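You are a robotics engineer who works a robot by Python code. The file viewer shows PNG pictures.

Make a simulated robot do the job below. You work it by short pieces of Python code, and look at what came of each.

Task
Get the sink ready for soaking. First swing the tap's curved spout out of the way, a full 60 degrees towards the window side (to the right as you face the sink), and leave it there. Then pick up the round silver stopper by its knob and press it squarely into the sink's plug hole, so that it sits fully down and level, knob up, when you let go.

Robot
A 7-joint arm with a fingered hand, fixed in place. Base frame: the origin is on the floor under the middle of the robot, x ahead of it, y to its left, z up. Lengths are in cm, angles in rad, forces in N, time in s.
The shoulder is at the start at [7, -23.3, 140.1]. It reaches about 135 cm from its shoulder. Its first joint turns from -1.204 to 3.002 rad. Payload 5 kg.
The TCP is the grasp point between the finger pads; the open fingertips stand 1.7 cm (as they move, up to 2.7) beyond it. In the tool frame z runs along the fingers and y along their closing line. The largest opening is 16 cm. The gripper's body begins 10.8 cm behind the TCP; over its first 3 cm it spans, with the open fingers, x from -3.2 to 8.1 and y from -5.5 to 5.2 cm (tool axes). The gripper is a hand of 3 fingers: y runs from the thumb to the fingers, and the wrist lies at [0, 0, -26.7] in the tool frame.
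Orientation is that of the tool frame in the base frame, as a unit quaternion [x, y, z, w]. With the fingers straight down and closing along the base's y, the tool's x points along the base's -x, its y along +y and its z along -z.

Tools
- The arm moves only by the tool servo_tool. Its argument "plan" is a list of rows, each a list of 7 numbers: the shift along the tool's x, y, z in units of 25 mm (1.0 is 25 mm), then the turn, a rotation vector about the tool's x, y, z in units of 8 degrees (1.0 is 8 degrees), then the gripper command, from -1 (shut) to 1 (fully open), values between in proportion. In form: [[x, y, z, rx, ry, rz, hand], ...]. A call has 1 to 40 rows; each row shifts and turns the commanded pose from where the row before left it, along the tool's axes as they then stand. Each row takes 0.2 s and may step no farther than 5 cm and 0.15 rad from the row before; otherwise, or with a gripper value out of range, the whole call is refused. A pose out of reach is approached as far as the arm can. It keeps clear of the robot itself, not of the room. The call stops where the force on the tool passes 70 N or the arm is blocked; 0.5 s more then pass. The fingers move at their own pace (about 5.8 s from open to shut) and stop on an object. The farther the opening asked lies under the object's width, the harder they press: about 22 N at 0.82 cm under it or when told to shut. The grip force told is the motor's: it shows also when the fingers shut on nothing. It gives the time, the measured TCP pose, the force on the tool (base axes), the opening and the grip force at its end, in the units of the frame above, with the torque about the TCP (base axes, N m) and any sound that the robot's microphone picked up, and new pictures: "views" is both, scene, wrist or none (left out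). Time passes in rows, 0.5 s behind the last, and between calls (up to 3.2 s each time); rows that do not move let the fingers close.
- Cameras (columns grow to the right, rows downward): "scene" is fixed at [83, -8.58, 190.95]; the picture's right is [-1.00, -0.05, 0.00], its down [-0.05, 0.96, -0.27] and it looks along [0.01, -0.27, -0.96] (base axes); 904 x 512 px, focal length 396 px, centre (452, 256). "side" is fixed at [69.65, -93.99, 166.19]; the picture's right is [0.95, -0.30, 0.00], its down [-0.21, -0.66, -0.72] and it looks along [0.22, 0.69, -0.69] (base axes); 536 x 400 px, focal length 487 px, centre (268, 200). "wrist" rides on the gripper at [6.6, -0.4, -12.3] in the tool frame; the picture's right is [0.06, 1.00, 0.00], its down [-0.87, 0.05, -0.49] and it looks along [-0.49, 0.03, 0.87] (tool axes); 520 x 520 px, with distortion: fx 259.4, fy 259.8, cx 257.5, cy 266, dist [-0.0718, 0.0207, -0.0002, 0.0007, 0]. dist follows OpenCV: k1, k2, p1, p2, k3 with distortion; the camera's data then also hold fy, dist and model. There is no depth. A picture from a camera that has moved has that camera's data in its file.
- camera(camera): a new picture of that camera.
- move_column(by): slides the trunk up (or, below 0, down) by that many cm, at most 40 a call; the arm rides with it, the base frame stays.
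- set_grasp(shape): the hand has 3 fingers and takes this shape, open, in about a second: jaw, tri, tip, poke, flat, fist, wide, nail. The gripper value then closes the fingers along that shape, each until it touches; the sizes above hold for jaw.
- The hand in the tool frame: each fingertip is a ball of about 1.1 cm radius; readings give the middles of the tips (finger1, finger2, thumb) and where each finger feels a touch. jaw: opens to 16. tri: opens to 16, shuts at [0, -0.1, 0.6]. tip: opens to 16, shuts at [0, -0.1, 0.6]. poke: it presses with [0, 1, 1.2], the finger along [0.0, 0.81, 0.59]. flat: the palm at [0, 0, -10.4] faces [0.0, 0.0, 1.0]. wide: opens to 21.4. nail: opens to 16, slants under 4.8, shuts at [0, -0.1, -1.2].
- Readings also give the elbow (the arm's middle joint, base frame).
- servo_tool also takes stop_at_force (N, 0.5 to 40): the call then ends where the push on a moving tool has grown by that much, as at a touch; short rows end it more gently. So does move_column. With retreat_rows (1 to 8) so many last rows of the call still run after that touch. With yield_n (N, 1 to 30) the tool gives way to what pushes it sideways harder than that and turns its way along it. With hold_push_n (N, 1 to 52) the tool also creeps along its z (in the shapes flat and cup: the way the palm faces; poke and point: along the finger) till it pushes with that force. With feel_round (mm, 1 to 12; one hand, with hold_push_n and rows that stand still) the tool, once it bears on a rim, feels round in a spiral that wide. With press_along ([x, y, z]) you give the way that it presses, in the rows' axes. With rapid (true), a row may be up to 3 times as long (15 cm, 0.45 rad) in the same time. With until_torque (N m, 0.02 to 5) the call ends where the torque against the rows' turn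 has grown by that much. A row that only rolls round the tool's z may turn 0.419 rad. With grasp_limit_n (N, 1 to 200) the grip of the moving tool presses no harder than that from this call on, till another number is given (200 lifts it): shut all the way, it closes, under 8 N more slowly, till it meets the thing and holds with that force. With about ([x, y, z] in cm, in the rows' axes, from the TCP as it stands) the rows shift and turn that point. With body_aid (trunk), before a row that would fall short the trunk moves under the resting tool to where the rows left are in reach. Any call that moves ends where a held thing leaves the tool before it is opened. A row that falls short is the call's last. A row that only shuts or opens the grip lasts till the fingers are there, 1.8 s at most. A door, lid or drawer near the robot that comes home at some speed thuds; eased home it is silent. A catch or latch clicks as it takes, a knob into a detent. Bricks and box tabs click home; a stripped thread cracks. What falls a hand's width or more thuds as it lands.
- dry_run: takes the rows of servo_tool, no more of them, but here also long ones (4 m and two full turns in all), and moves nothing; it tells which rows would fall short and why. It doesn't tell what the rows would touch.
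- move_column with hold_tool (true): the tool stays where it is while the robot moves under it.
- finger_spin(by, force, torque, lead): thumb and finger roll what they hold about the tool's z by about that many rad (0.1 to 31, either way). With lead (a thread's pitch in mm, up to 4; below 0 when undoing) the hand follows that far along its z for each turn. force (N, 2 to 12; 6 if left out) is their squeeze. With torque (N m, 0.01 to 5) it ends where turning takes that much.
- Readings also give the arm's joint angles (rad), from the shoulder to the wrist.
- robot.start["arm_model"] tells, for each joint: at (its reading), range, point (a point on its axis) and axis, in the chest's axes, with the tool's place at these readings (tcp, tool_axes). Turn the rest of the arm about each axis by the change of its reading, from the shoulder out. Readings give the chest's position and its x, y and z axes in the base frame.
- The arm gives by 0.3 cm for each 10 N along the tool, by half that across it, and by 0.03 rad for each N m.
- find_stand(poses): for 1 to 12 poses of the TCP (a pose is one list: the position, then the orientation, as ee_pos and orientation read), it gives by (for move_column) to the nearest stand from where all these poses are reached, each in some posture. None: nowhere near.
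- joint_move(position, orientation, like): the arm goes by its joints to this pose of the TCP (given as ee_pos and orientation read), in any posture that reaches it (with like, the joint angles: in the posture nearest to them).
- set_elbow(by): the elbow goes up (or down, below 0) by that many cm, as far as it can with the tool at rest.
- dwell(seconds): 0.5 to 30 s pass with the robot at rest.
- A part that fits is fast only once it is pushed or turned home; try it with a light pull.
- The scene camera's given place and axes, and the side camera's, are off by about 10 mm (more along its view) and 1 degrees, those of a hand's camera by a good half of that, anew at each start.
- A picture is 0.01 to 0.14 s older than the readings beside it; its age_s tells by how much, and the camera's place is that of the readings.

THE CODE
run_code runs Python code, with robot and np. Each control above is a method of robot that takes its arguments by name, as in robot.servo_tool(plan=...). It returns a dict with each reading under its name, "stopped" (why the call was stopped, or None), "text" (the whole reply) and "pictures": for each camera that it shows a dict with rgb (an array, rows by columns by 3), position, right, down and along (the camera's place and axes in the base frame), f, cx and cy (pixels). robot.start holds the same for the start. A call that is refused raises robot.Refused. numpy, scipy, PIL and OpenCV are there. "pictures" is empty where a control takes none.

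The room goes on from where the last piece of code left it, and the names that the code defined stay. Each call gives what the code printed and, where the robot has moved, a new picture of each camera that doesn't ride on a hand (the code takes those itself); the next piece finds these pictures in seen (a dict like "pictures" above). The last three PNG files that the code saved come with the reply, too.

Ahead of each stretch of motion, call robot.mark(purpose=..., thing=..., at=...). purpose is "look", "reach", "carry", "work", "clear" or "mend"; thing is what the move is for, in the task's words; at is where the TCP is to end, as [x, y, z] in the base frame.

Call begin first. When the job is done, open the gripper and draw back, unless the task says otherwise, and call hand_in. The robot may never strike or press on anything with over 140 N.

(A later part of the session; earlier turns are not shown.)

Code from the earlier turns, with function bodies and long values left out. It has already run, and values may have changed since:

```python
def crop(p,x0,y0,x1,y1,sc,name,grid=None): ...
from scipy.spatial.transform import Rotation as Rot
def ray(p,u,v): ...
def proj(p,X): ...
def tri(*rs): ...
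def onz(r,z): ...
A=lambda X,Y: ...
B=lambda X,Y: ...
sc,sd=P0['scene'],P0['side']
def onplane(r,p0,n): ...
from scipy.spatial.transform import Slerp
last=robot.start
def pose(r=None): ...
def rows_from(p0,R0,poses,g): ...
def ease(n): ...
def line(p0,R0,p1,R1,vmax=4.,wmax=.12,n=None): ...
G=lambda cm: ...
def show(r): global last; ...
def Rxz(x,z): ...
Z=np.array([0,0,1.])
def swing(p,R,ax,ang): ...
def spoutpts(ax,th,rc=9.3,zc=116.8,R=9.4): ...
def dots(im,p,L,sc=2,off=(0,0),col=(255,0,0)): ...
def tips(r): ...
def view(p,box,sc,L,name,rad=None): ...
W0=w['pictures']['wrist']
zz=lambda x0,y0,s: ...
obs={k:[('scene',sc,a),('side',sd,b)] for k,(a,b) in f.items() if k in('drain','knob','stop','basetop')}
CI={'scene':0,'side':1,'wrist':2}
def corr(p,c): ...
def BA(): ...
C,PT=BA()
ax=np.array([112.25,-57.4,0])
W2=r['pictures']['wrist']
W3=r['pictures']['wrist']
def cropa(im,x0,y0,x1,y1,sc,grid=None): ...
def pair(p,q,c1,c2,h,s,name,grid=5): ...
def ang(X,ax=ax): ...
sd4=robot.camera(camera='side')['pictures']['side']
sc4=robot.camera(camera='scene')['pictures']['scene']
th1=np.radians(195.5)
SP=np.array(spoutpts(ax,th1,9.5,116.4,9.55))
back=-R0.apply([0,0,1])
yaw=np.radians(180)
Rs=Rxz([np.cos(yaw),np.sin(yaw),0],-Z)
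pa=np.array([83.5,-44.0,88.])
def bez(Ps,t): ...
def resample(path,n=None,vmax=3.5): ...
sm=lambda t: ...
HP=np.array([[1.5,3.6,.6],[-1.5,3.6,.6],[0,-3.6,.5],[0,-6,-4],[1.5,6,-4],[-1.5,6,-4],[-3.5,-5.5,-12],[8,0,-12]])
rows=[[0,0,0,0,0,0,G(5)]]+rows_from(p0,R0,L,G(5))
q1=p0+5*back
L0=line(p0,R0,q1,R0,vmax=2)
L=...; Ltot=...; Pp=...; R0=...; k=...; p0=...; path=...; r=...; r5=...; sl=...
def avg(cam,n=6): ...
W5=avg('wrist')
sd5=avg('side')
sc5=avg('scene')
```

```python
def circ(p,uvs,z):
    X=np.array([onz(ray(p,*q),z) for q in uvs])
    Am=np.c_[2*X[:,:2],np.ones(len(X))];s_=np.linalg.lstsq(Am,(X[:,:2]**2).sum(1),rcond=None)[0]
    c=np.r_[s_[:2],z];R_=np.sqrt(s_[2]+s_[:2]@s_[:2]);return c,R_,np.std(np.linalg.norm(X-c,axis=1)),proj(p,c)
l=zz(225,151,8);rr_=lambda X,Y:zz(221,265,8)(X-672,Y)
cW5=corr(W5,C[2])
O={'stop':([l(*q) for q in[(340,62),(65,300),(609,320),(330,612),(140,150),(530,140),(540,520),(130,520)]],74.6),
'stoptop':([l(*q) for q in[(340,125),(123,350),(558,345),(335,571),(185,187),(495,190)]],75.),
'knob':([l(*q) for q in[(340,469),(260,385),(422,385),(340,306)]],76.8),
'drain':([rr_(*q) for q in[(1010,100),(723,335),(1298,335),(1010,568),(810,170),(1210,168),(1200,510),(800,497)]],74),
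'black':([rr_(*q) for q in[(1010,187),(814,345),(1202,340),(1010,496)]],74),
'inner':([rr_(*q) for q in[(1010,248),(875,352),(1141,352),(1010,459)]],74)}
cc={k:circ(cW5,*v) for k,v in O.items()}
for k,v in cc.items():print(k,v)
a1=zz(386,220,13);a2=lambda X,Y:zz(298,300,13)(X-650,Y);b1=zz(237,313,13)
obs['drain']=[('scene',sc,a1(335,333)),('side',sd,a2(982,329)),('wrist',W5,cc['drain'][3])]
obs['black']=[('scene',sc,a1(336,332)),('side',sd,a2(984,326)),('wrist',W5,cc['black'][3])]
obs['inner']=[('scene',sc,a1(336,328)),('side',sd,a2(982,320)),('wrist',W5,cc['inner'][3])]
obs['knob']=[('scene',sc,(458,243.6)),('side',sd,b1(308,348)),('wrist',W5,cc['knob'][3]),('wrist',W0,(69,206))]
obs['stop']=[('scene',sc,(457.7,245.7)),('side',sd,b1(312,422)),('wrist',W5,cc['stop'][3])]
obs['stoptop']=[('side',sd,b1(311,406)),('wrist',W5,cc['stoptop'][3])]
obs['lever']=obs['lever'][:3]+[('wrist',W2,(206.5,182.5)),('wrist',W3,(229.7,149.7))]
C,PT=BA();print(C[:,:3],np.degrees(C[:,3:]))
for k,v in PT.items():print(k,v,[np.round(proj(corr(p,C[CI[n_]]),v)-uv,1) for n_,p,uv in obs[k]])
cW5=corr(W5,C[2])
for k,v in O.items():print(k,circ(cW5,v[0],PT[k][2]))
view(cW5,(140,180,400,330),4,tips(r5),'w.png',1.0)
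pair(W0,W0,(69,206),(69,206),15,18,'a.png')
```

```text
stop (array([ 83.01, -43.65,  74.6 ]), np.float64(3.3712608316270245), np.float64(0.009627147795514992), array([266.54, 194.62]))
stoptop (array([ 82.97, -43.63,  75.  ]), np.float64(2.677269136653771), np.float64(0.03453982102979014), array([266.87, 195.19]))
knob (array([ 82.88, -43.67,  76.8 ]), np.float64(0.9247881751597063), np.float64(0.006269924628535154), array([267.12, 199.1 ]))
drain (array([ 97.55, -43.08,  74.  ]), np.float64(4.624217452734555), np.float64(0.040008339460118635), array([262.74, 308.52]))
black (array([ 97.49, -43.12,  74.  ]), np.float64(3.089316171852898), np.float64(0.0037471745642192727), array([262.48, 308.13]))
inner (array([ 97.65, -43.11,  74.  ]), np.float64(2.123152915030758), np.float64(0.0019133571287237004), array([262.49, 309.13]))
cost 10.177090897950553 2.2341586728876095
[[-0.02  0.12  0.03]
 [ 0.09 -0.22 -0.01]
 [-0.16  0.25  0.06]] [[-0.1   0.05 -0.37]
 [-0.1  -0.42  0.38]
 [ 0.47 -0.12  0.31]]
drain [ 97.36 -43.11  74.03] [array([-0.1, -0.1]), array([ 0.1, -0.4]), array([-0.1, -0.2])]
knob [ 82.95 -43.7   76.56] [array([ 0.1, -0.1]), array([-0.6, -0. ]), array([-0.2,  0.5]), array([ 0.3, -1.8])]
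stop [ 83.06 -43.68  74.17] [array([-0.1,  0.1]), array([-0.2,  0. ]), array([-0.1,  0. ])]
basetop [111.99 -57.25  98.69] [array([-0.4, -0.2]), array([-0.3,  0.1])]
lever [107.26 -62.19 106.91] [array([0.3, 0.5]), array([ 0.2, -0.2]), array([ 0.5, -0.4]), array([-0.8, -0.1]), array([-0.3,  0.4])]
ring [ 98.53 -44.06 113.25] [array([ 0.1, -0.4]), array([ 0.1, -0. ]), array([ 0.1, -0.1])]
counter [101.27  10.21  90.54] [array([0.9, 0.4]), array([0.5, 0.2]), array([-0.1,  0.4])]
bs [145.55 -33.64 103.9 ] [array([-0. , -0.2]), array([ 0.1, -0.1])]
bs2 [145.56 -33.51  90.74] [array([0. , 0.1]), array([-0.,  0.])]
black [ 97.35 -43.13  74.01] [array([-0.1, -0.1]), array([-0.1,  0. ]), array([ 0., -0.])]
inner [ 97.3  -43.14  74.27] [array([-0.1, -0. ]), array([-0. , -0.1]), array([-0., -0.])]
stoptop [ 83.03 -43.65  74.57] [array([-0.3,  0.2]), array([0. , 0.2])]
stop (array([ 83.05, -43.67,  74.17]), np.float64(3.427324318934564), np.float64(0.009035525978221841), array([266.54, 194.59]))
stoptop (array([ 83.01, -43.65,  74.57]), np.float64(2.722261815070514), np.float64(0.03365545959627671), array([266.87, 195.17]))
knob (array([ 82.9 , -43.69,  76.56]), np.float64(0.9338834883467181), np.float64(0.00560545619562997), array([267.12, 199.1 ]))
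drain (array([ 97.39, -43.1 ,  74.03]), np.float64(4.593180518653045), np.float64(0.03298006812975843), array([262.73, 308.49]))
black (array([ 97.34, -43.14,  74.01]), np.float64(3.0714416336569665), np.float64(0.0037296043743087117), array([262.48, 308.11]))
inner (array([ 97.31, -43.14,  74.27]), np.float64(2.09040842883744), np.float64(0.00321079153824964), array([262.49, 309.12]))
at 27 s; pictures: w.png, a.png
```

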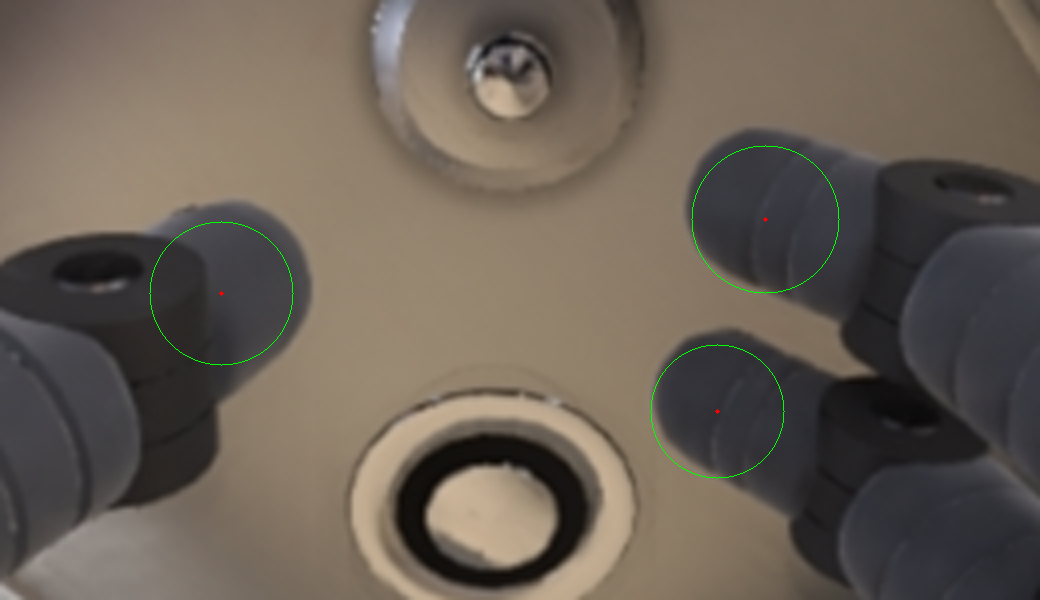

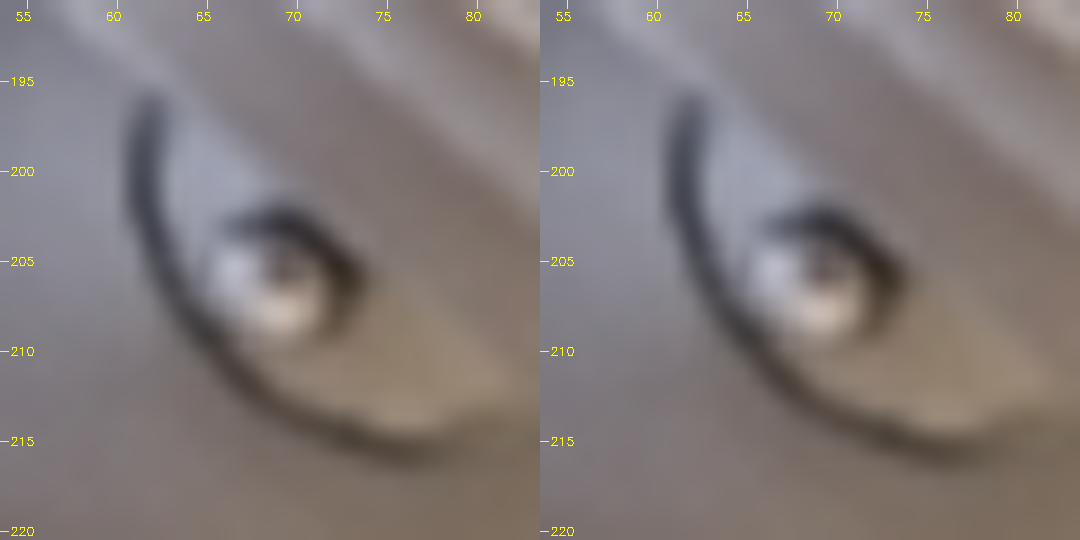

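```python
p0,R0=pose()
pb=np.array([83.15,-44.0,79.3])
robot.mark(purpose='reach',thing="round silver stopper's knob",at=[83.15,-44,76.5])
r=robot.servo_tool(plan=rows_from(p0,R0,line(p0,R0,pb,Rs,vmax=2),G(3.0)),views='wrist');show(r)
r6=r;W6=avg('wrist');sd6=avg('side')
view(corr(W6,C[2]),(160,130,380,350),5,[PT['drain'],PT['knob'],PT['stop']]+tips(r),'w.png',.95)
view(corr(sd6,C[1]),(230,300,300,370),12,tips(r),'b.png',1.0)
```

```text
t: 29.0
ee_pos: [83.15, -43.89, 79.38]
orientation: [0.0, 1.0, 0.003, -0.001]
force: [1.3, 0.3, 0.8]
wrist_torque: [-0.01, 0.02, -0.02]
finger_gap: 2.85
gripper_force: 0.0
shape: jaw
fingertips: [[1.47, 2.44, 0.72], [-1.55, 2.47, 0.74], [0.01, -2.69, 0.51]]
joint angles: [1.571, 0.761, -2.142, 1.384, -1.005, 0.099, 0.653]
elbow: [49.58, -59.82, 138.29]
joints allow a turn about the tool's z of: [2.443, -3.84]
trunk travel left (down, up): [-79.2, 14.8]
chest position: [0.66, -0.74, 140.07]
chest axes: [[1.0, 0.0, -0.005], [0.0001, 1.0, 0.0049], [0.005, -0.0049, 1.0]]
at 29 s; pictures: scene, side, w.png, b.png
```

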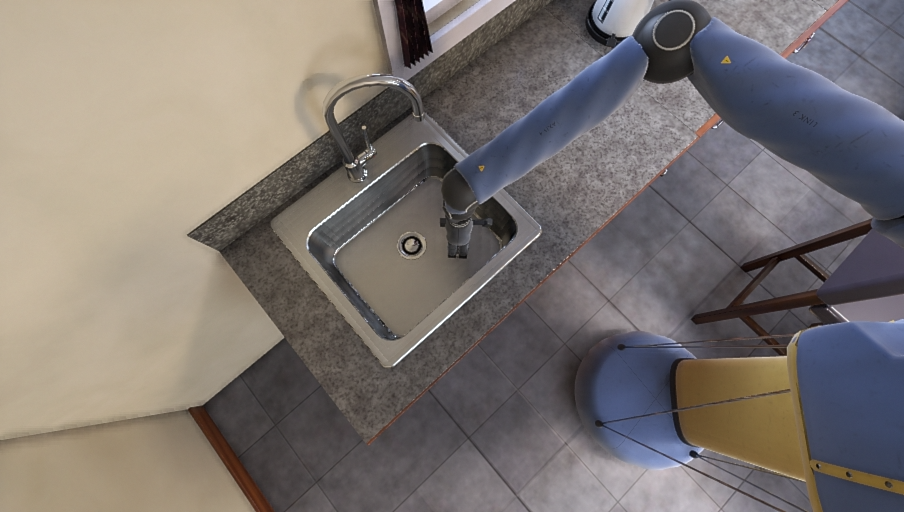

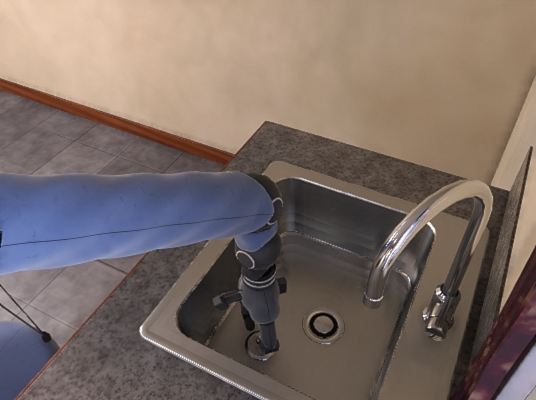

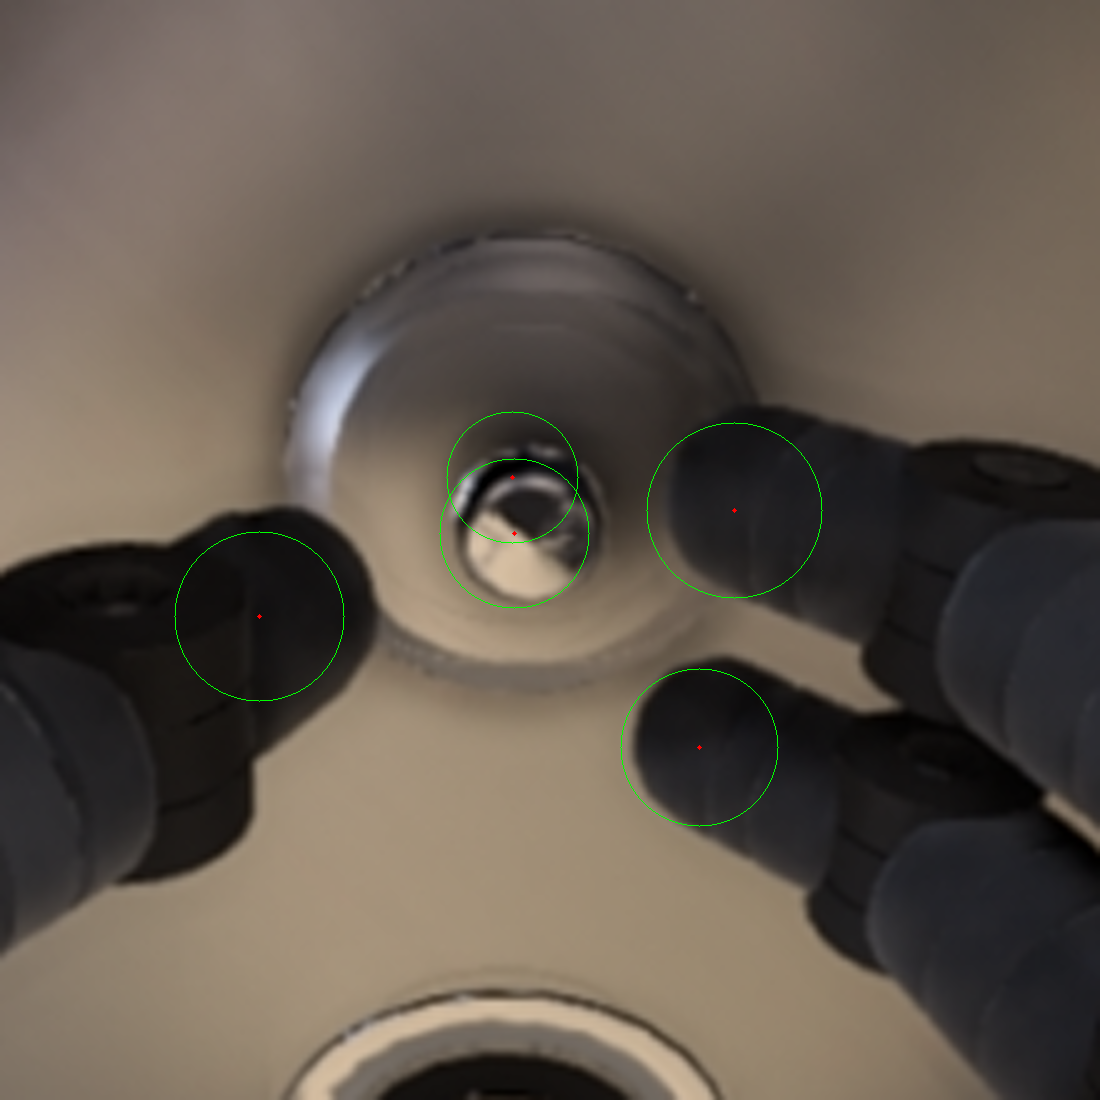

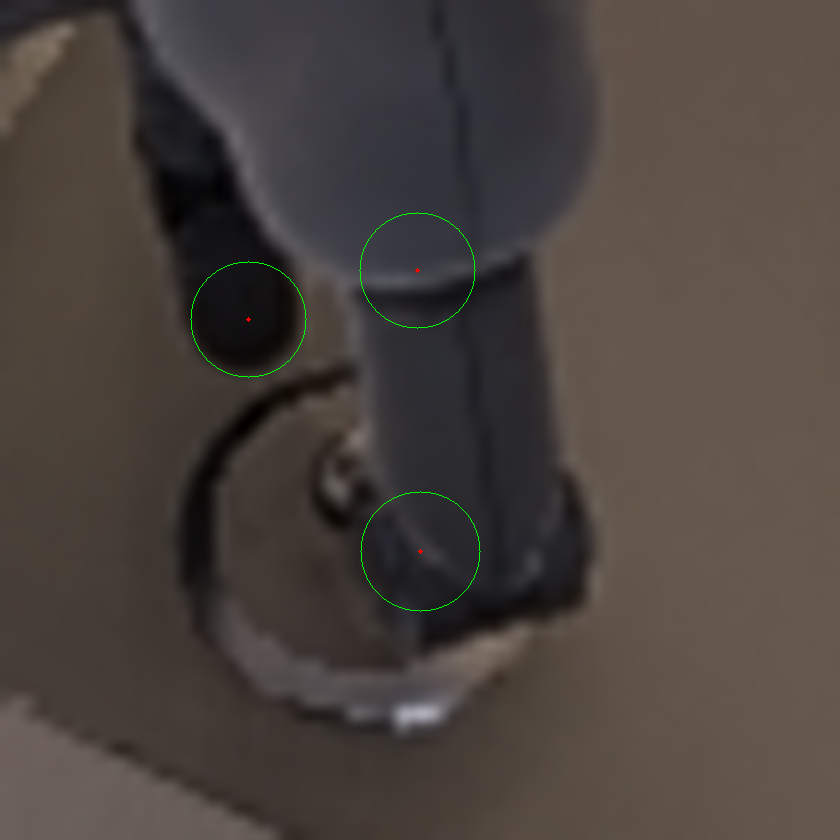

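```python
p0,R0=pose()
pc=np.array([83.2,-44.02,76.25])
L=[(np.r_[pc[:2],z],Rs) for z in (78.95,78.45,77.95,77.5,77.15,76.9,76.7,76.55,76.4,76.25)]
robot.mark(purpose='reach',thing="round silver stopper's knob",at=pc.tolist())
r=robot.servo_tool(plan=rows_from(p0,R0,L,G(3.0)),stop_at_force=3);show(r)
r7=r;W7=avg('wrist')
view(corr(W7,C[2]),(160,130,380,350),5,[PT['knob']]+tips(r),'w.png',.95)
```

```text
t: 31.4
ee_pos: [83.12, -43.96, 76.73]
orientation: [-0.001, 1.0, 0.0, 0.002]
force: [-0.3, 0.7, 0.8]
wrist_torque: [0.01, 0.0, 0.01]
finger_gap: 2.87
gripper_force: 0.0
shape: jaw
fingertips: [[1.47, 2.44, 0.72], [-1.49, 2.59, 0.71], [0.01, -2.69, 0.51]]
touch: [[2.08, 2.33, 1.94], -, -]
joint angles: [1.538, 0.744, -2.155, 1.353, -0.965, 0.089, 0.649]
elbow: [50.4, -58.96, 136.67]
joints allow a turn about the tool's z of: [2.618, -3.84]
trunk travel left (down, up): [-79.4, 14.6]
chest position: [0.68, -0.58, 140.29]
chest axes: [[1.0, 0.0, -0.005], [0.0, 1.0, 0.0048], [0.005, -0.0048, 1.0]]
stopped in row 10: the force on the tool changed by as much as was asked; the commanded pose now lies on the row's line, as far along as the tool got
at 31 s; pictures: scene, side, w.png
```

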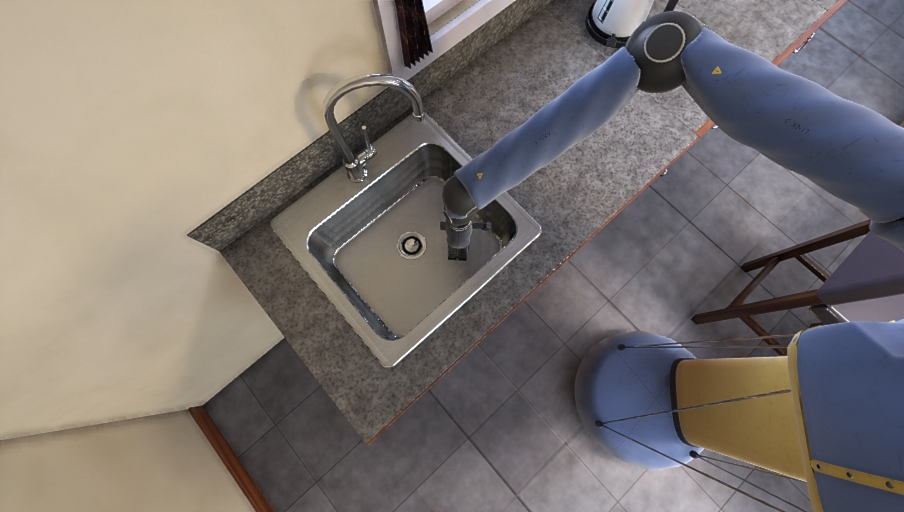

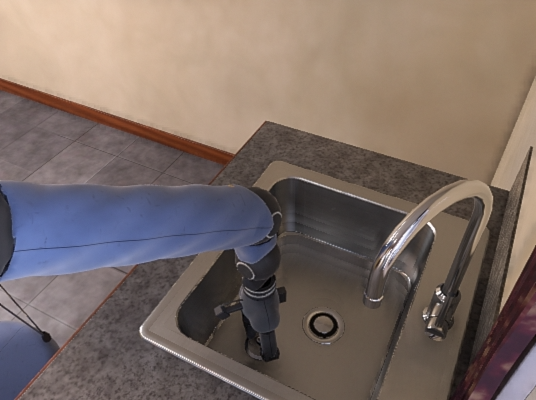

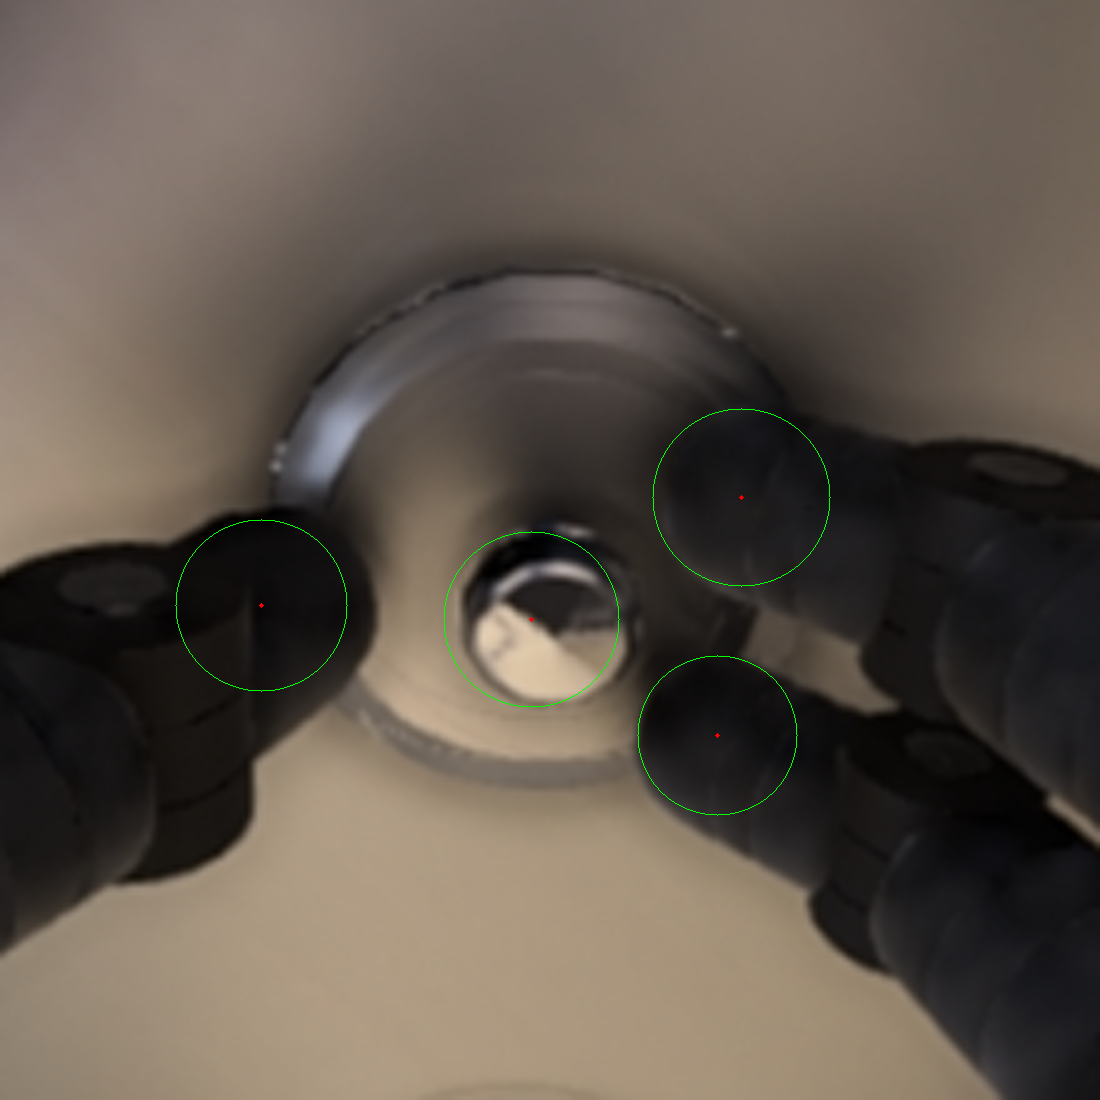

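```python
robot.mark(purpose='reach',thing="round silver stopper's knob",at=last['ee_pos'])
r=robot.servo_tool(plan=[[0,0,0,0,0,0,-1]]*3,grasp_limit_n=12);show(r)
r8=r;W8=avg('wrist')
def gam(p,g=.6):
    q=dict(p);q['rgb']=(255*(p['rgb']/255.)**g).astype(np.uint8);return q
view(gam(corr(W8,C[2])),(160,130,380,350),5,tips(r),'w.png')
```

```text
t: 33.3
ee_pos: [83.12, -43.96, 76.73]
orientation: [-0.001, 1.0, 0.0, 0.002]
force: [-1.1, -0.2, 0.5]
mean force: [0.06, 0.25, 0.69]
wrist_torque: [0.03, 0.0, 0.05]
finger_gap: 0.7
gripper_force: 12.1
shape: jaw
fingertips: [[1.49, 1.6, 0.71], [-1.44, 1.18, 0.67], [-0.02, -1.61, 0.54]]
touch: [[0.94, 0.99, 0.81], [-0.71, 0.93, 0.6], [0.09, -0.73, 0.48]]
joint angles: [1.538, 0.744, -2.157, 1.353, -0.965, 0.089, 0.649]
elbow: [50.4, -58.96, 136.67]
joints allow a turn about the tool's z of: [2.618, -3.84]
trunk travel left (down, up): [-79.4, 14.6]
chest position: [0.68, -0.58, 140.29]
chest axes: [[1.0, 0.0, -0.005], [0.0, 1.0, 0.0048], [0.005, -0.0048, 1.0]]
at 33 s; pictures: scene, side, w.png
```

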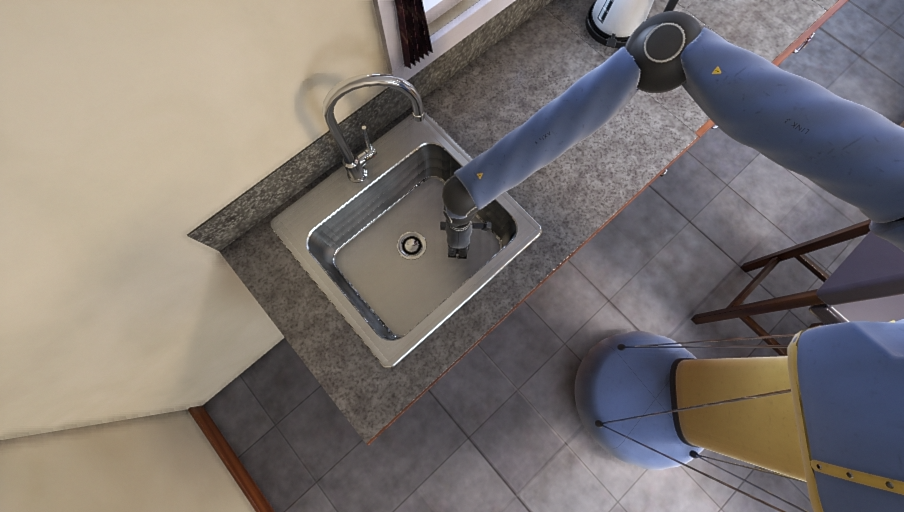

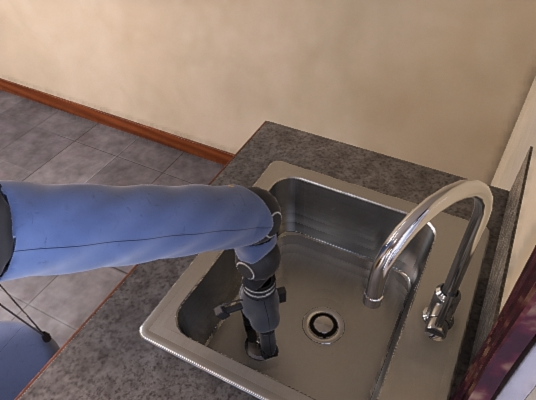

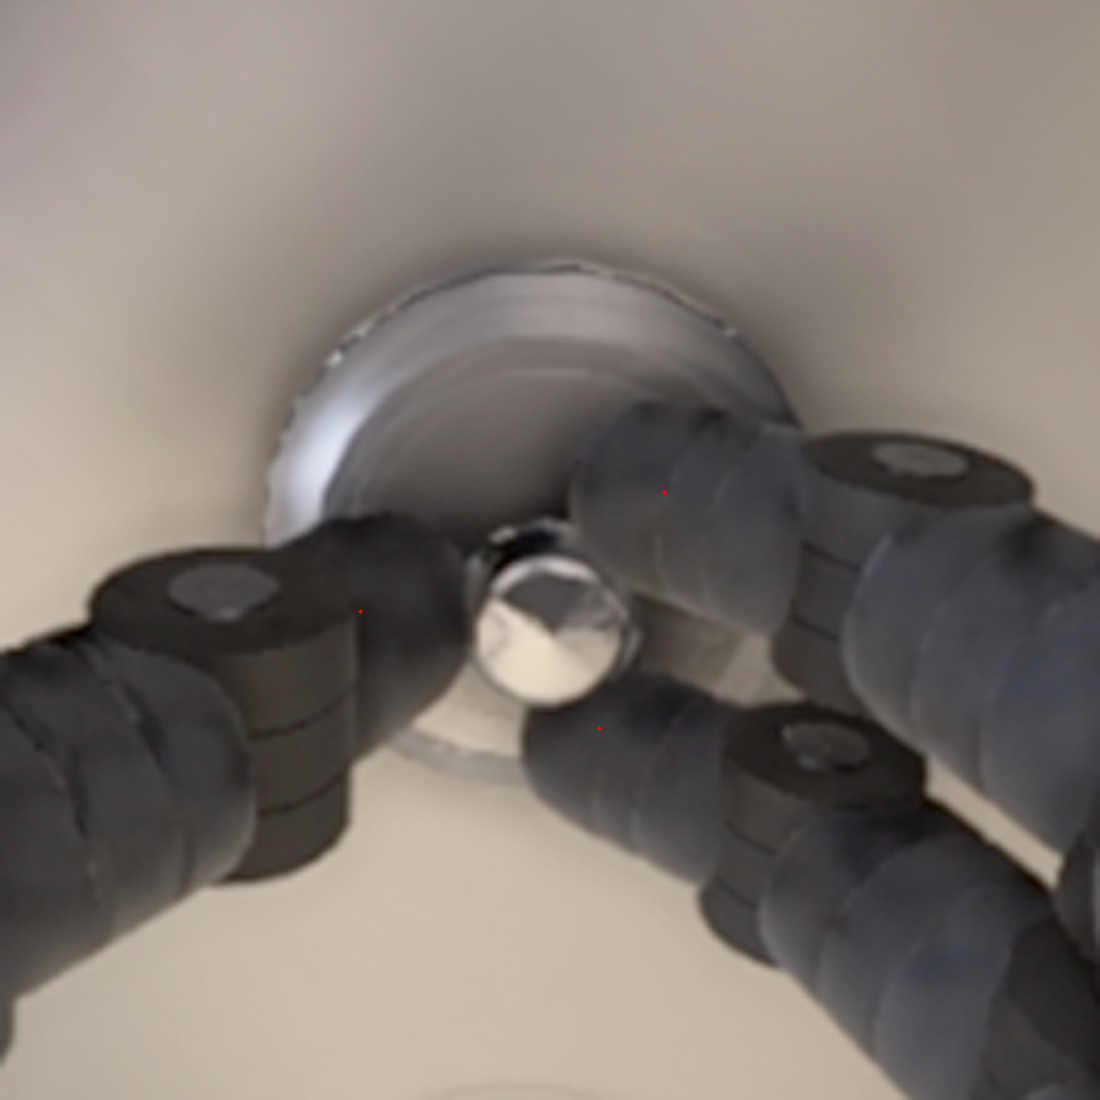

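```python
p0,R0=pose();pgrip=p0.copy();Rgrip=R0
pd=np.array([p0[0]+14.25,p0[1]+0.53,79.6])
path=[bez([p0,p0+[0,0,5.5],pd+[-1,0,2.5],pd],t) for t in np.linspace(0,1,100)]
Pp,k,Lt=resample(path,vmax=2.0)
robot.mark(purpose='carry',thing="round silver stopper",at=[pd[0],pd[1],76.5])
r=robot.servo_tool(plan=rows_from(p0,R0,[(p,R0) for p in Pp],-1));show(r);print(pd)
r9=r;W9=avg('wrist');sd9=avg('side');sc9=avg('scene')
view(gam(corr(W9,C[2])),(160,130,380,350),5,tips(r),'w.png')
pair(sc9,sd9,(411,245),(323,325),30,10,'a.png')
```

```text
t: 36.6
ee_pos: [97.6, -43.36, 79.46]
orientation: [-0.001, 1.0, 0.0, 0.003]
force: [1.3, 0.0, -0.3]
wrist_torque: [0.0, -0.01, -0.01]
finger_gap: 0.73
gripper_force: 12.0
shape: jaw
fingertips: [[1.49, 1.6, 0.71], [-1.44, 1.18, 0.67], [0.01, -1.52, 0.47]]
touch: [[1.07, 0.99, 0.71], [-0.72, 0.86, 0.66], [0.0, -0.69, 0.61]]
joint angles: [1.504, 0.487, -2.171, 0.848, -1.026, 0.344, 0.478]
elbow: [57.78, -46.63, 135.0]
joints allow a turn about the tool's z of: [2.967, -3.665]
trunk travel left (down, up): [-79.4, 14.6]
chest position: [0.77, -0.51, 140.4]
chest axes: [[1.0, 0.0001, -0.0059], [0.0, 1.0, 0.0042], [0.0059, -0.0042, 1.0]]
[ 97.37 -43.43  79.6 ]
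at 37 s; pictures: scene, side, w.png, a.png
```

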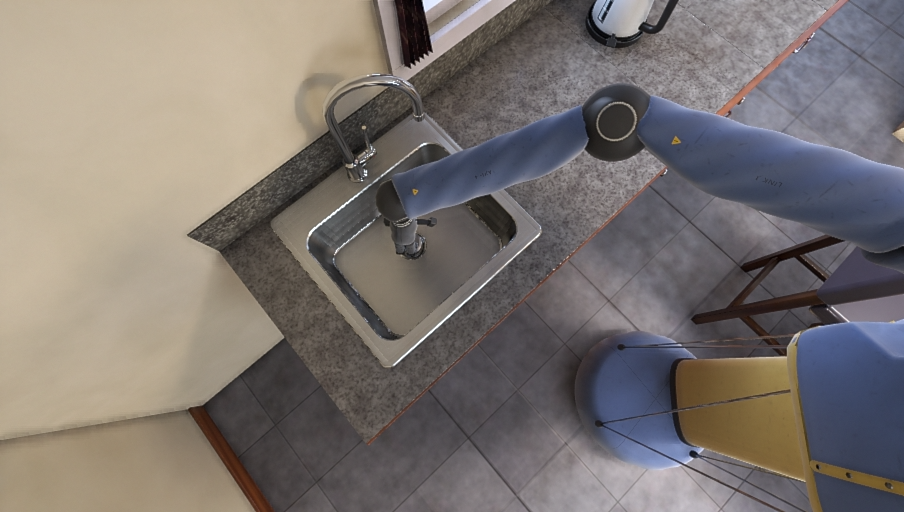

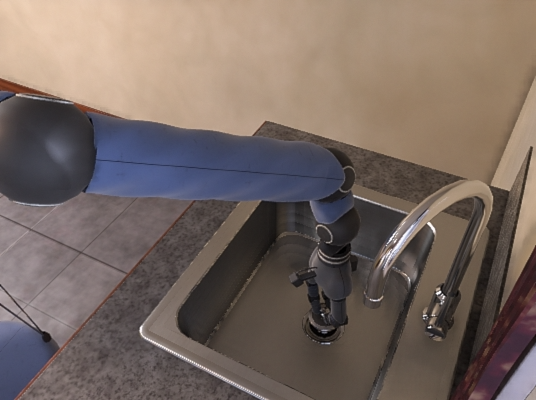

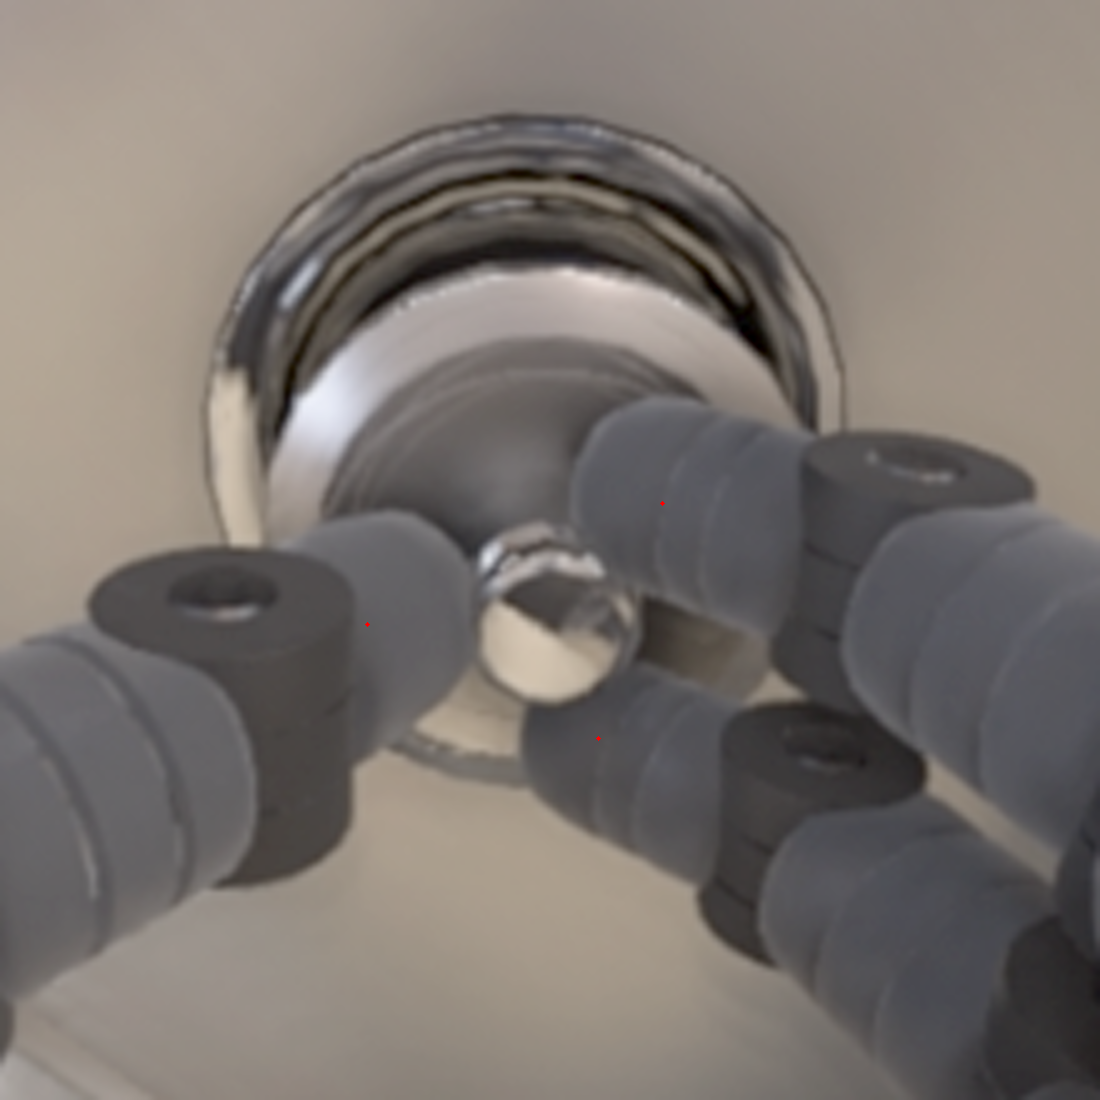

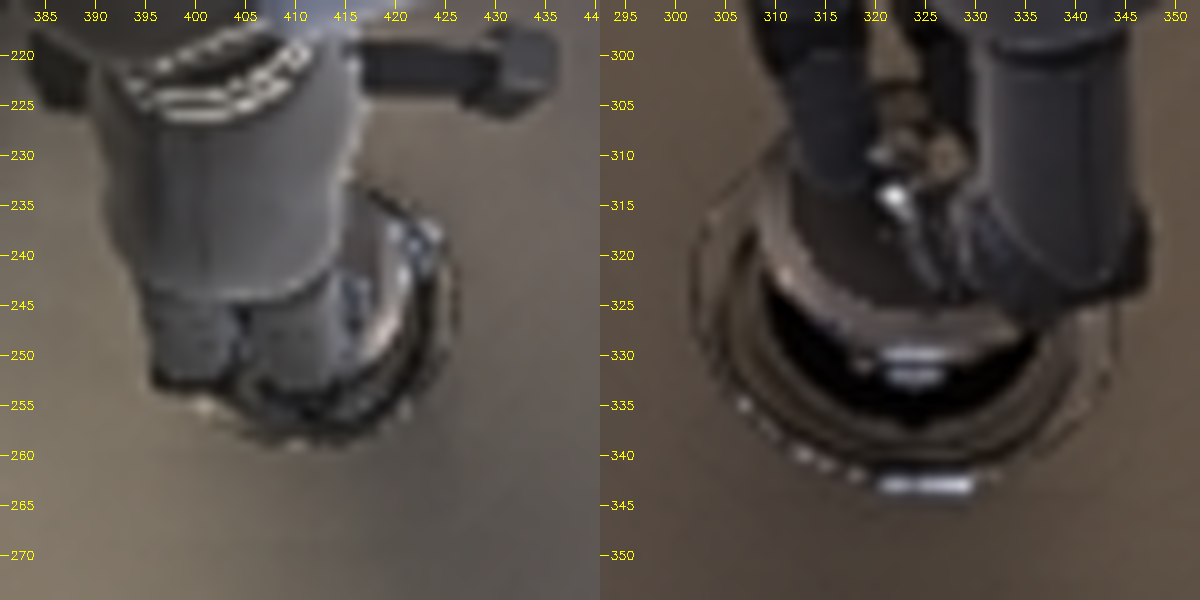

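```python
m=zz(160,130,5);cW9=corr(W9,C[2])
from scipy.ndimage import map_coordinates
def edge(p,c,R0_,angs,mode,span=.3):
    g=p['rgb'].astype(float).mean(2);out=[]
    rs=np.linspace(R0_-span,R0_+span,61)
    for a_ in np.radians(angs):
        uv=np.array([proj(p,c+r_*np.array([np.cos(a_),np.sin(a_),0])) for r_ in rs])
        v=map_coordinates(g,[uv[:,1],uv[:,0]],order=3)
        out.append(uv[np.argmin(v) if mode=='dark' else np.argmax(np.abs(np.gradient(v)))])
    return out
fl=[m(*q) for q in[(540,114),(205,430),(845,400),(300,205),(745,205),(400,143),(660,143),(228,540),(820,305),(235,295)]]
st=[m(*q) for q in[(545,262),(265,520),(400,300),(700,305),(310,385),(795,412),(500,783),(400,752)]]
for dz in (0,.2,.4):
    a_=circ(cW9,fl,74.03+dz);b_=circ(cW9,st,76.9+dz);print(dz,a_[:3],b_[:3],a_[0]-b_[0])
    print('  W5',circ(cW5,O['drain'][0],74.03+dz)[:2],circ(cW5,O['stop'][0],74.17+dz)[:2], 'W8',circ(corr(W8,C[2]),st,74.17+dz)[:2])
print(W9['position'],W9['along'],W8['position'],W8['along'])
csd=corr(sd9,C[1])
b_=circ(cW9,st,76.9)
view(gam(csd),(293,295,353,355),14,[b_[0]+3.43*np.array([np.cos(t),np.sin(t),0]) for t in np.linspace(0,6.28,30)]+[circ(cW9,fl,74.03)[0]+4.59*np.array([np.cos(t),np.sin(t),0]) for t in np.linspace(0,6.28,30)],'b.png')
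```

```text
0 (array([ 97.32, -43.06,  74.03]), np.float64(4.550309557651327), np.float64(0.023473764531830924)) (array([ 97.51, -42.88,  76.9 ]), np.float64(3.47558451680258), np.float64(0.02220428262201016)) [-0.2  -0.18 -2.87]
  W5 (array([ 97.39, -43.1 ,  74.03]), np.float64(4.594018457548773)) (array([ 83.05, -43.67,  74.17]), np.float64(3.427095198997841)) W8 (array([ 83.17, -43.48,  74.17]), np.float64(3.4805580223517736))
0.2 (array([ 97.25, -43.07,  74.23]), np.float64(4.498904482129322), np.float64(0.023208580235411832)) (array([ 97.43, -42.9 ,  77.1 ]), np.float64(3.42872397673424), np.float64(0.021904907172950933)) [-0.18 -0.18 -2.87]
  W5 (array([ 97.23, -43.11,  74.23]), np.float64(4.558993098072159)) (array([ 83.  , -43.68,  74.37]), np.float64(3.4008264118742844)) W8 (array([ 83.09, -43.5 ,  74.37]), np.float64(3.4336942594194015))
0.4 (array([ 97.18, -43.08,  74.43]), np.float64(4.447499406608), np.float64(0.02294339593899088)) (array([ 97.34, -42.91,  77.3 ]), np.float64(3.3818634366689952), np.float64(0.021605531723890493)) [-0.16 -0.17 -2.87]
  W5 (array([ 97.08, -43.13,  74.43]), np.float64(4.523967738594363)) (array([ 82.95, -43.69,  74.57]), np.float64(3.374557624747012)) W8 (array([ 83.  , -43.51,  74.57]), np.float64(3.38683049648952))
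[ 90.88 -43.74  91.66] [ 0.49  0.03 -0.87] [ 76.53 -44.33  88.95] [ 0.49  0.03 -0.87]
at 37 s; pictures: b.png
```

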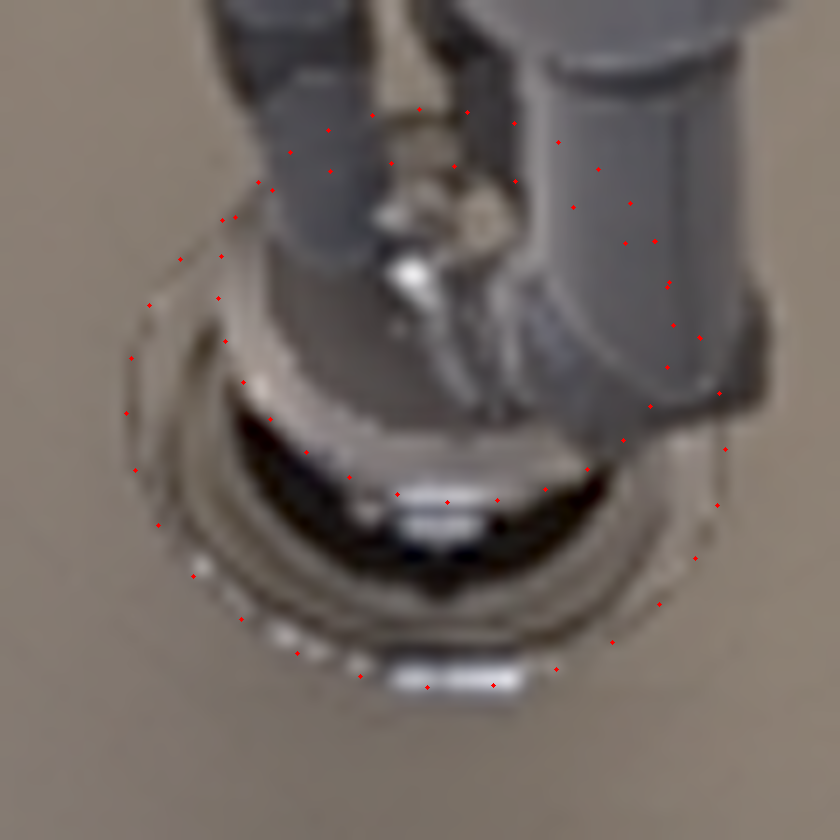

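```python
p0,R0=pose()
xy=p0[:2]+[-.16,-.14]
zs=[79.1,78.6,78.15,77.75,77.4,77.15]+list(np.arange(77.0,75.4,-.12))
robot.mark(purpose='carry',thing="round silver stopper",at=[xy[0],xy[1],76.5])
r=robot.servo_tool(plan=rows_from(p0,R0,[(np.r_[xy,z],Rgrip) for z in zs],-1),stop_at_force=4);show(r);print(xy)
r10=r;W10=avg('wrist');sd10=avg('side');sc10=avg('scene')
view(gam(corr(W10,C[2])),(160,130,380,350),5,tips(r),'w.png')
pair(gam(sc10),gam(sd10),(411,245),(323,325),30,10,'a.png')
```

```text
t: 39.8
ee_pos: [97.44, -43.52, 76.51]
orientation: [-0.001, 1.0, 0.0, 0.002]
force: [0.6, 0.0, 0.2]
wrist_torque: [0.04, 0.02, 0.01]
finger_gap: 0.74
gripper_force: 11.5
shape: jaw
fingertips: [[1.42, 1.5, 0.68], [-1.44, 1.18, 0.67], [-0.07, -1.68, 0.44]]
touch: [[0.96, 1.02, 0.74], [-0.68, 0.85, 0.6], [0.08, -0.74, 0.49]]
joint angles: [1.463, 0.471, -2.168, 0.799, -1.004, 0.347, 0.464]
elbow: [58.04, -46.13, 132.87]
joints allow a turn about the tool's z of: [2.967, -3.665]
trunk travel left (down, up): [-79.4, 14.6]
chest position: [0.75, -0.51, 140.4]
chest axes: [[1.0, 0.0, -0.0057], [0.0, 1.0, 0.0041], [0.0057, -0.0041, 1.0]]
stopped in row 14: the force on the tool changed by as much as was asked; the commanded pose now lies on the row's line, as far along as the tool got
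[ 97.44 -43.5 ]
at 40 s; pictures: scene, side, w.png, a.png
```

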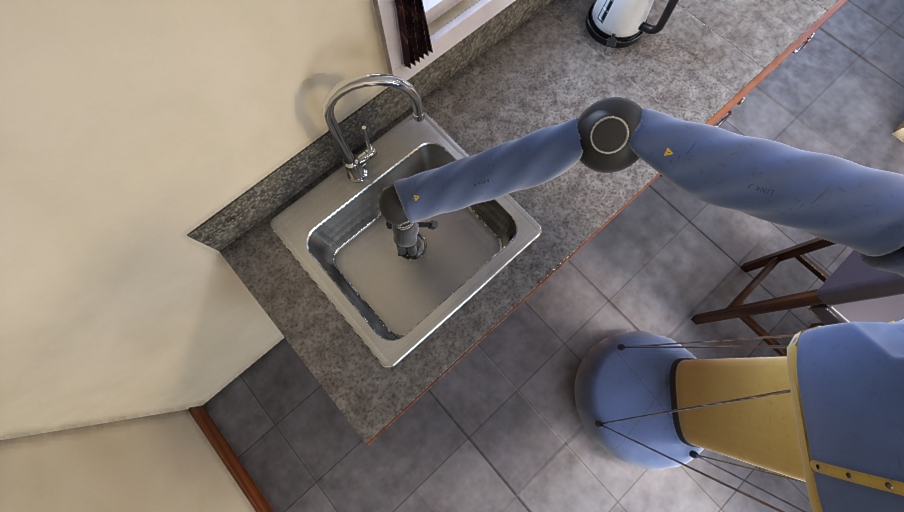

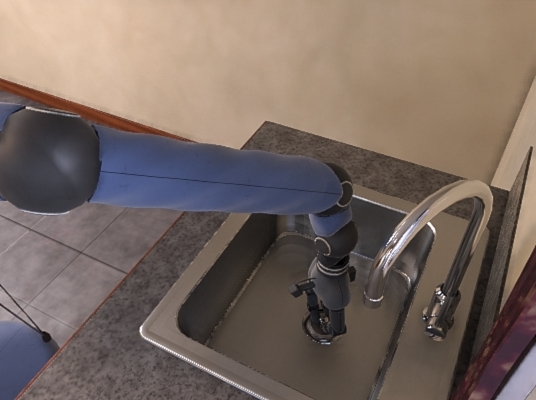

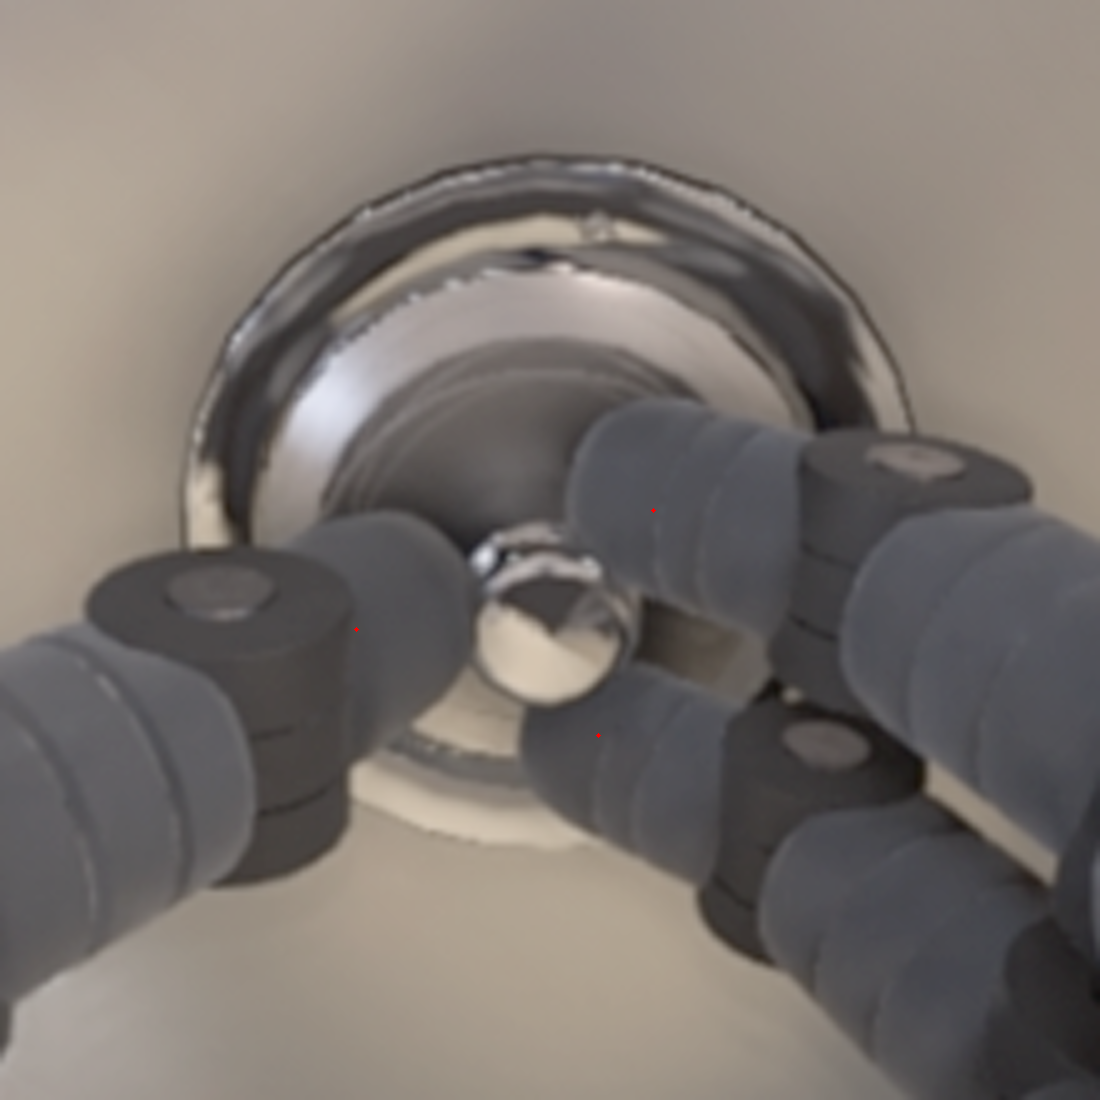

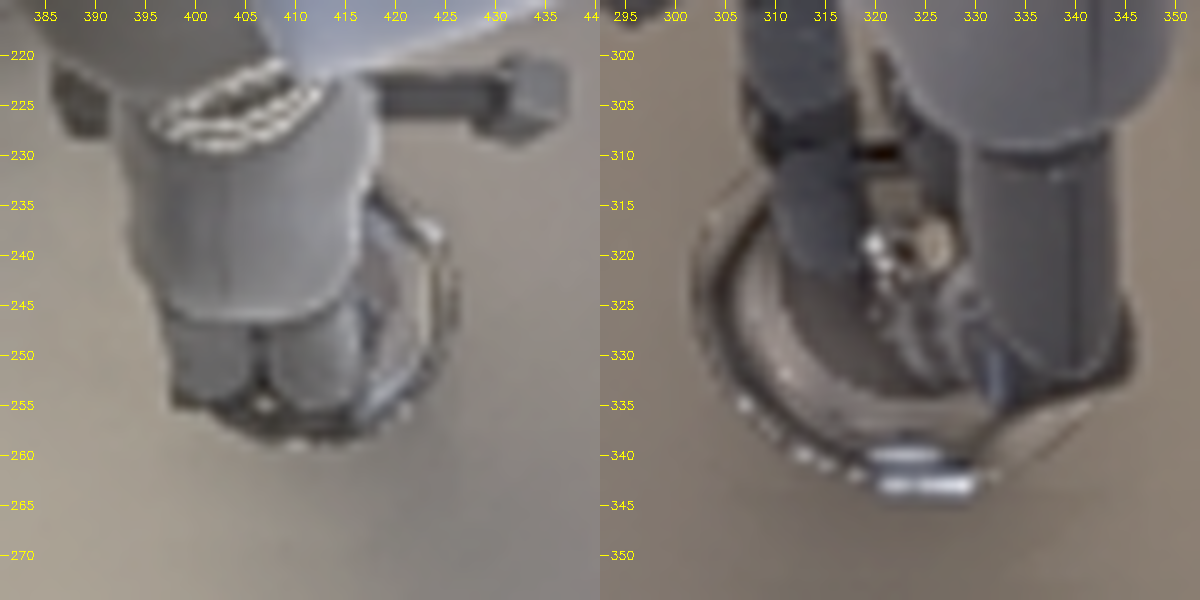

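```python
cW=corr(W10,C[2])
fl=[m(*q) for q in[(560,154),(182,510),(914,430),(230,340),(360,208),(750,207),(850,295),(520,847),(380,815)]]
st=[m(*q) for q in[(545,264),(263,520),(700,306),(795,415),(500,785),(400,755),(335,350)]]
for dz in (0,.2):
    a_=circ(cW,fl,74.03+dz);b_=circ(cW,st,73.95+dz);print(dz,a_[:3],b_[:3],a_[0]-b_[0])
```

```text
0 (array([ 97.3 , -42.97,  74.03]), np.float64(4.609950795594012), np.float64(0.022064008526901463)) (array([ 97.39, -43.07,  73.95]), np.float64(3.527350670837166), np.float64(0.022313542319508314)) [-0.09  0.11  0.08]
0.2 (array([ 97.21, -42.98,  74.23]), np.float64(4.548130045483335), np.float64(0.021768123902953677)) (array([ 97.3 , -43.09,  74.15]), np.float64(3.4803002796722473), np.float64(0.022015907921236384)) [-0.09  0.11  0.08]
at 40 s; pictures: none, as the robot has not moved
```

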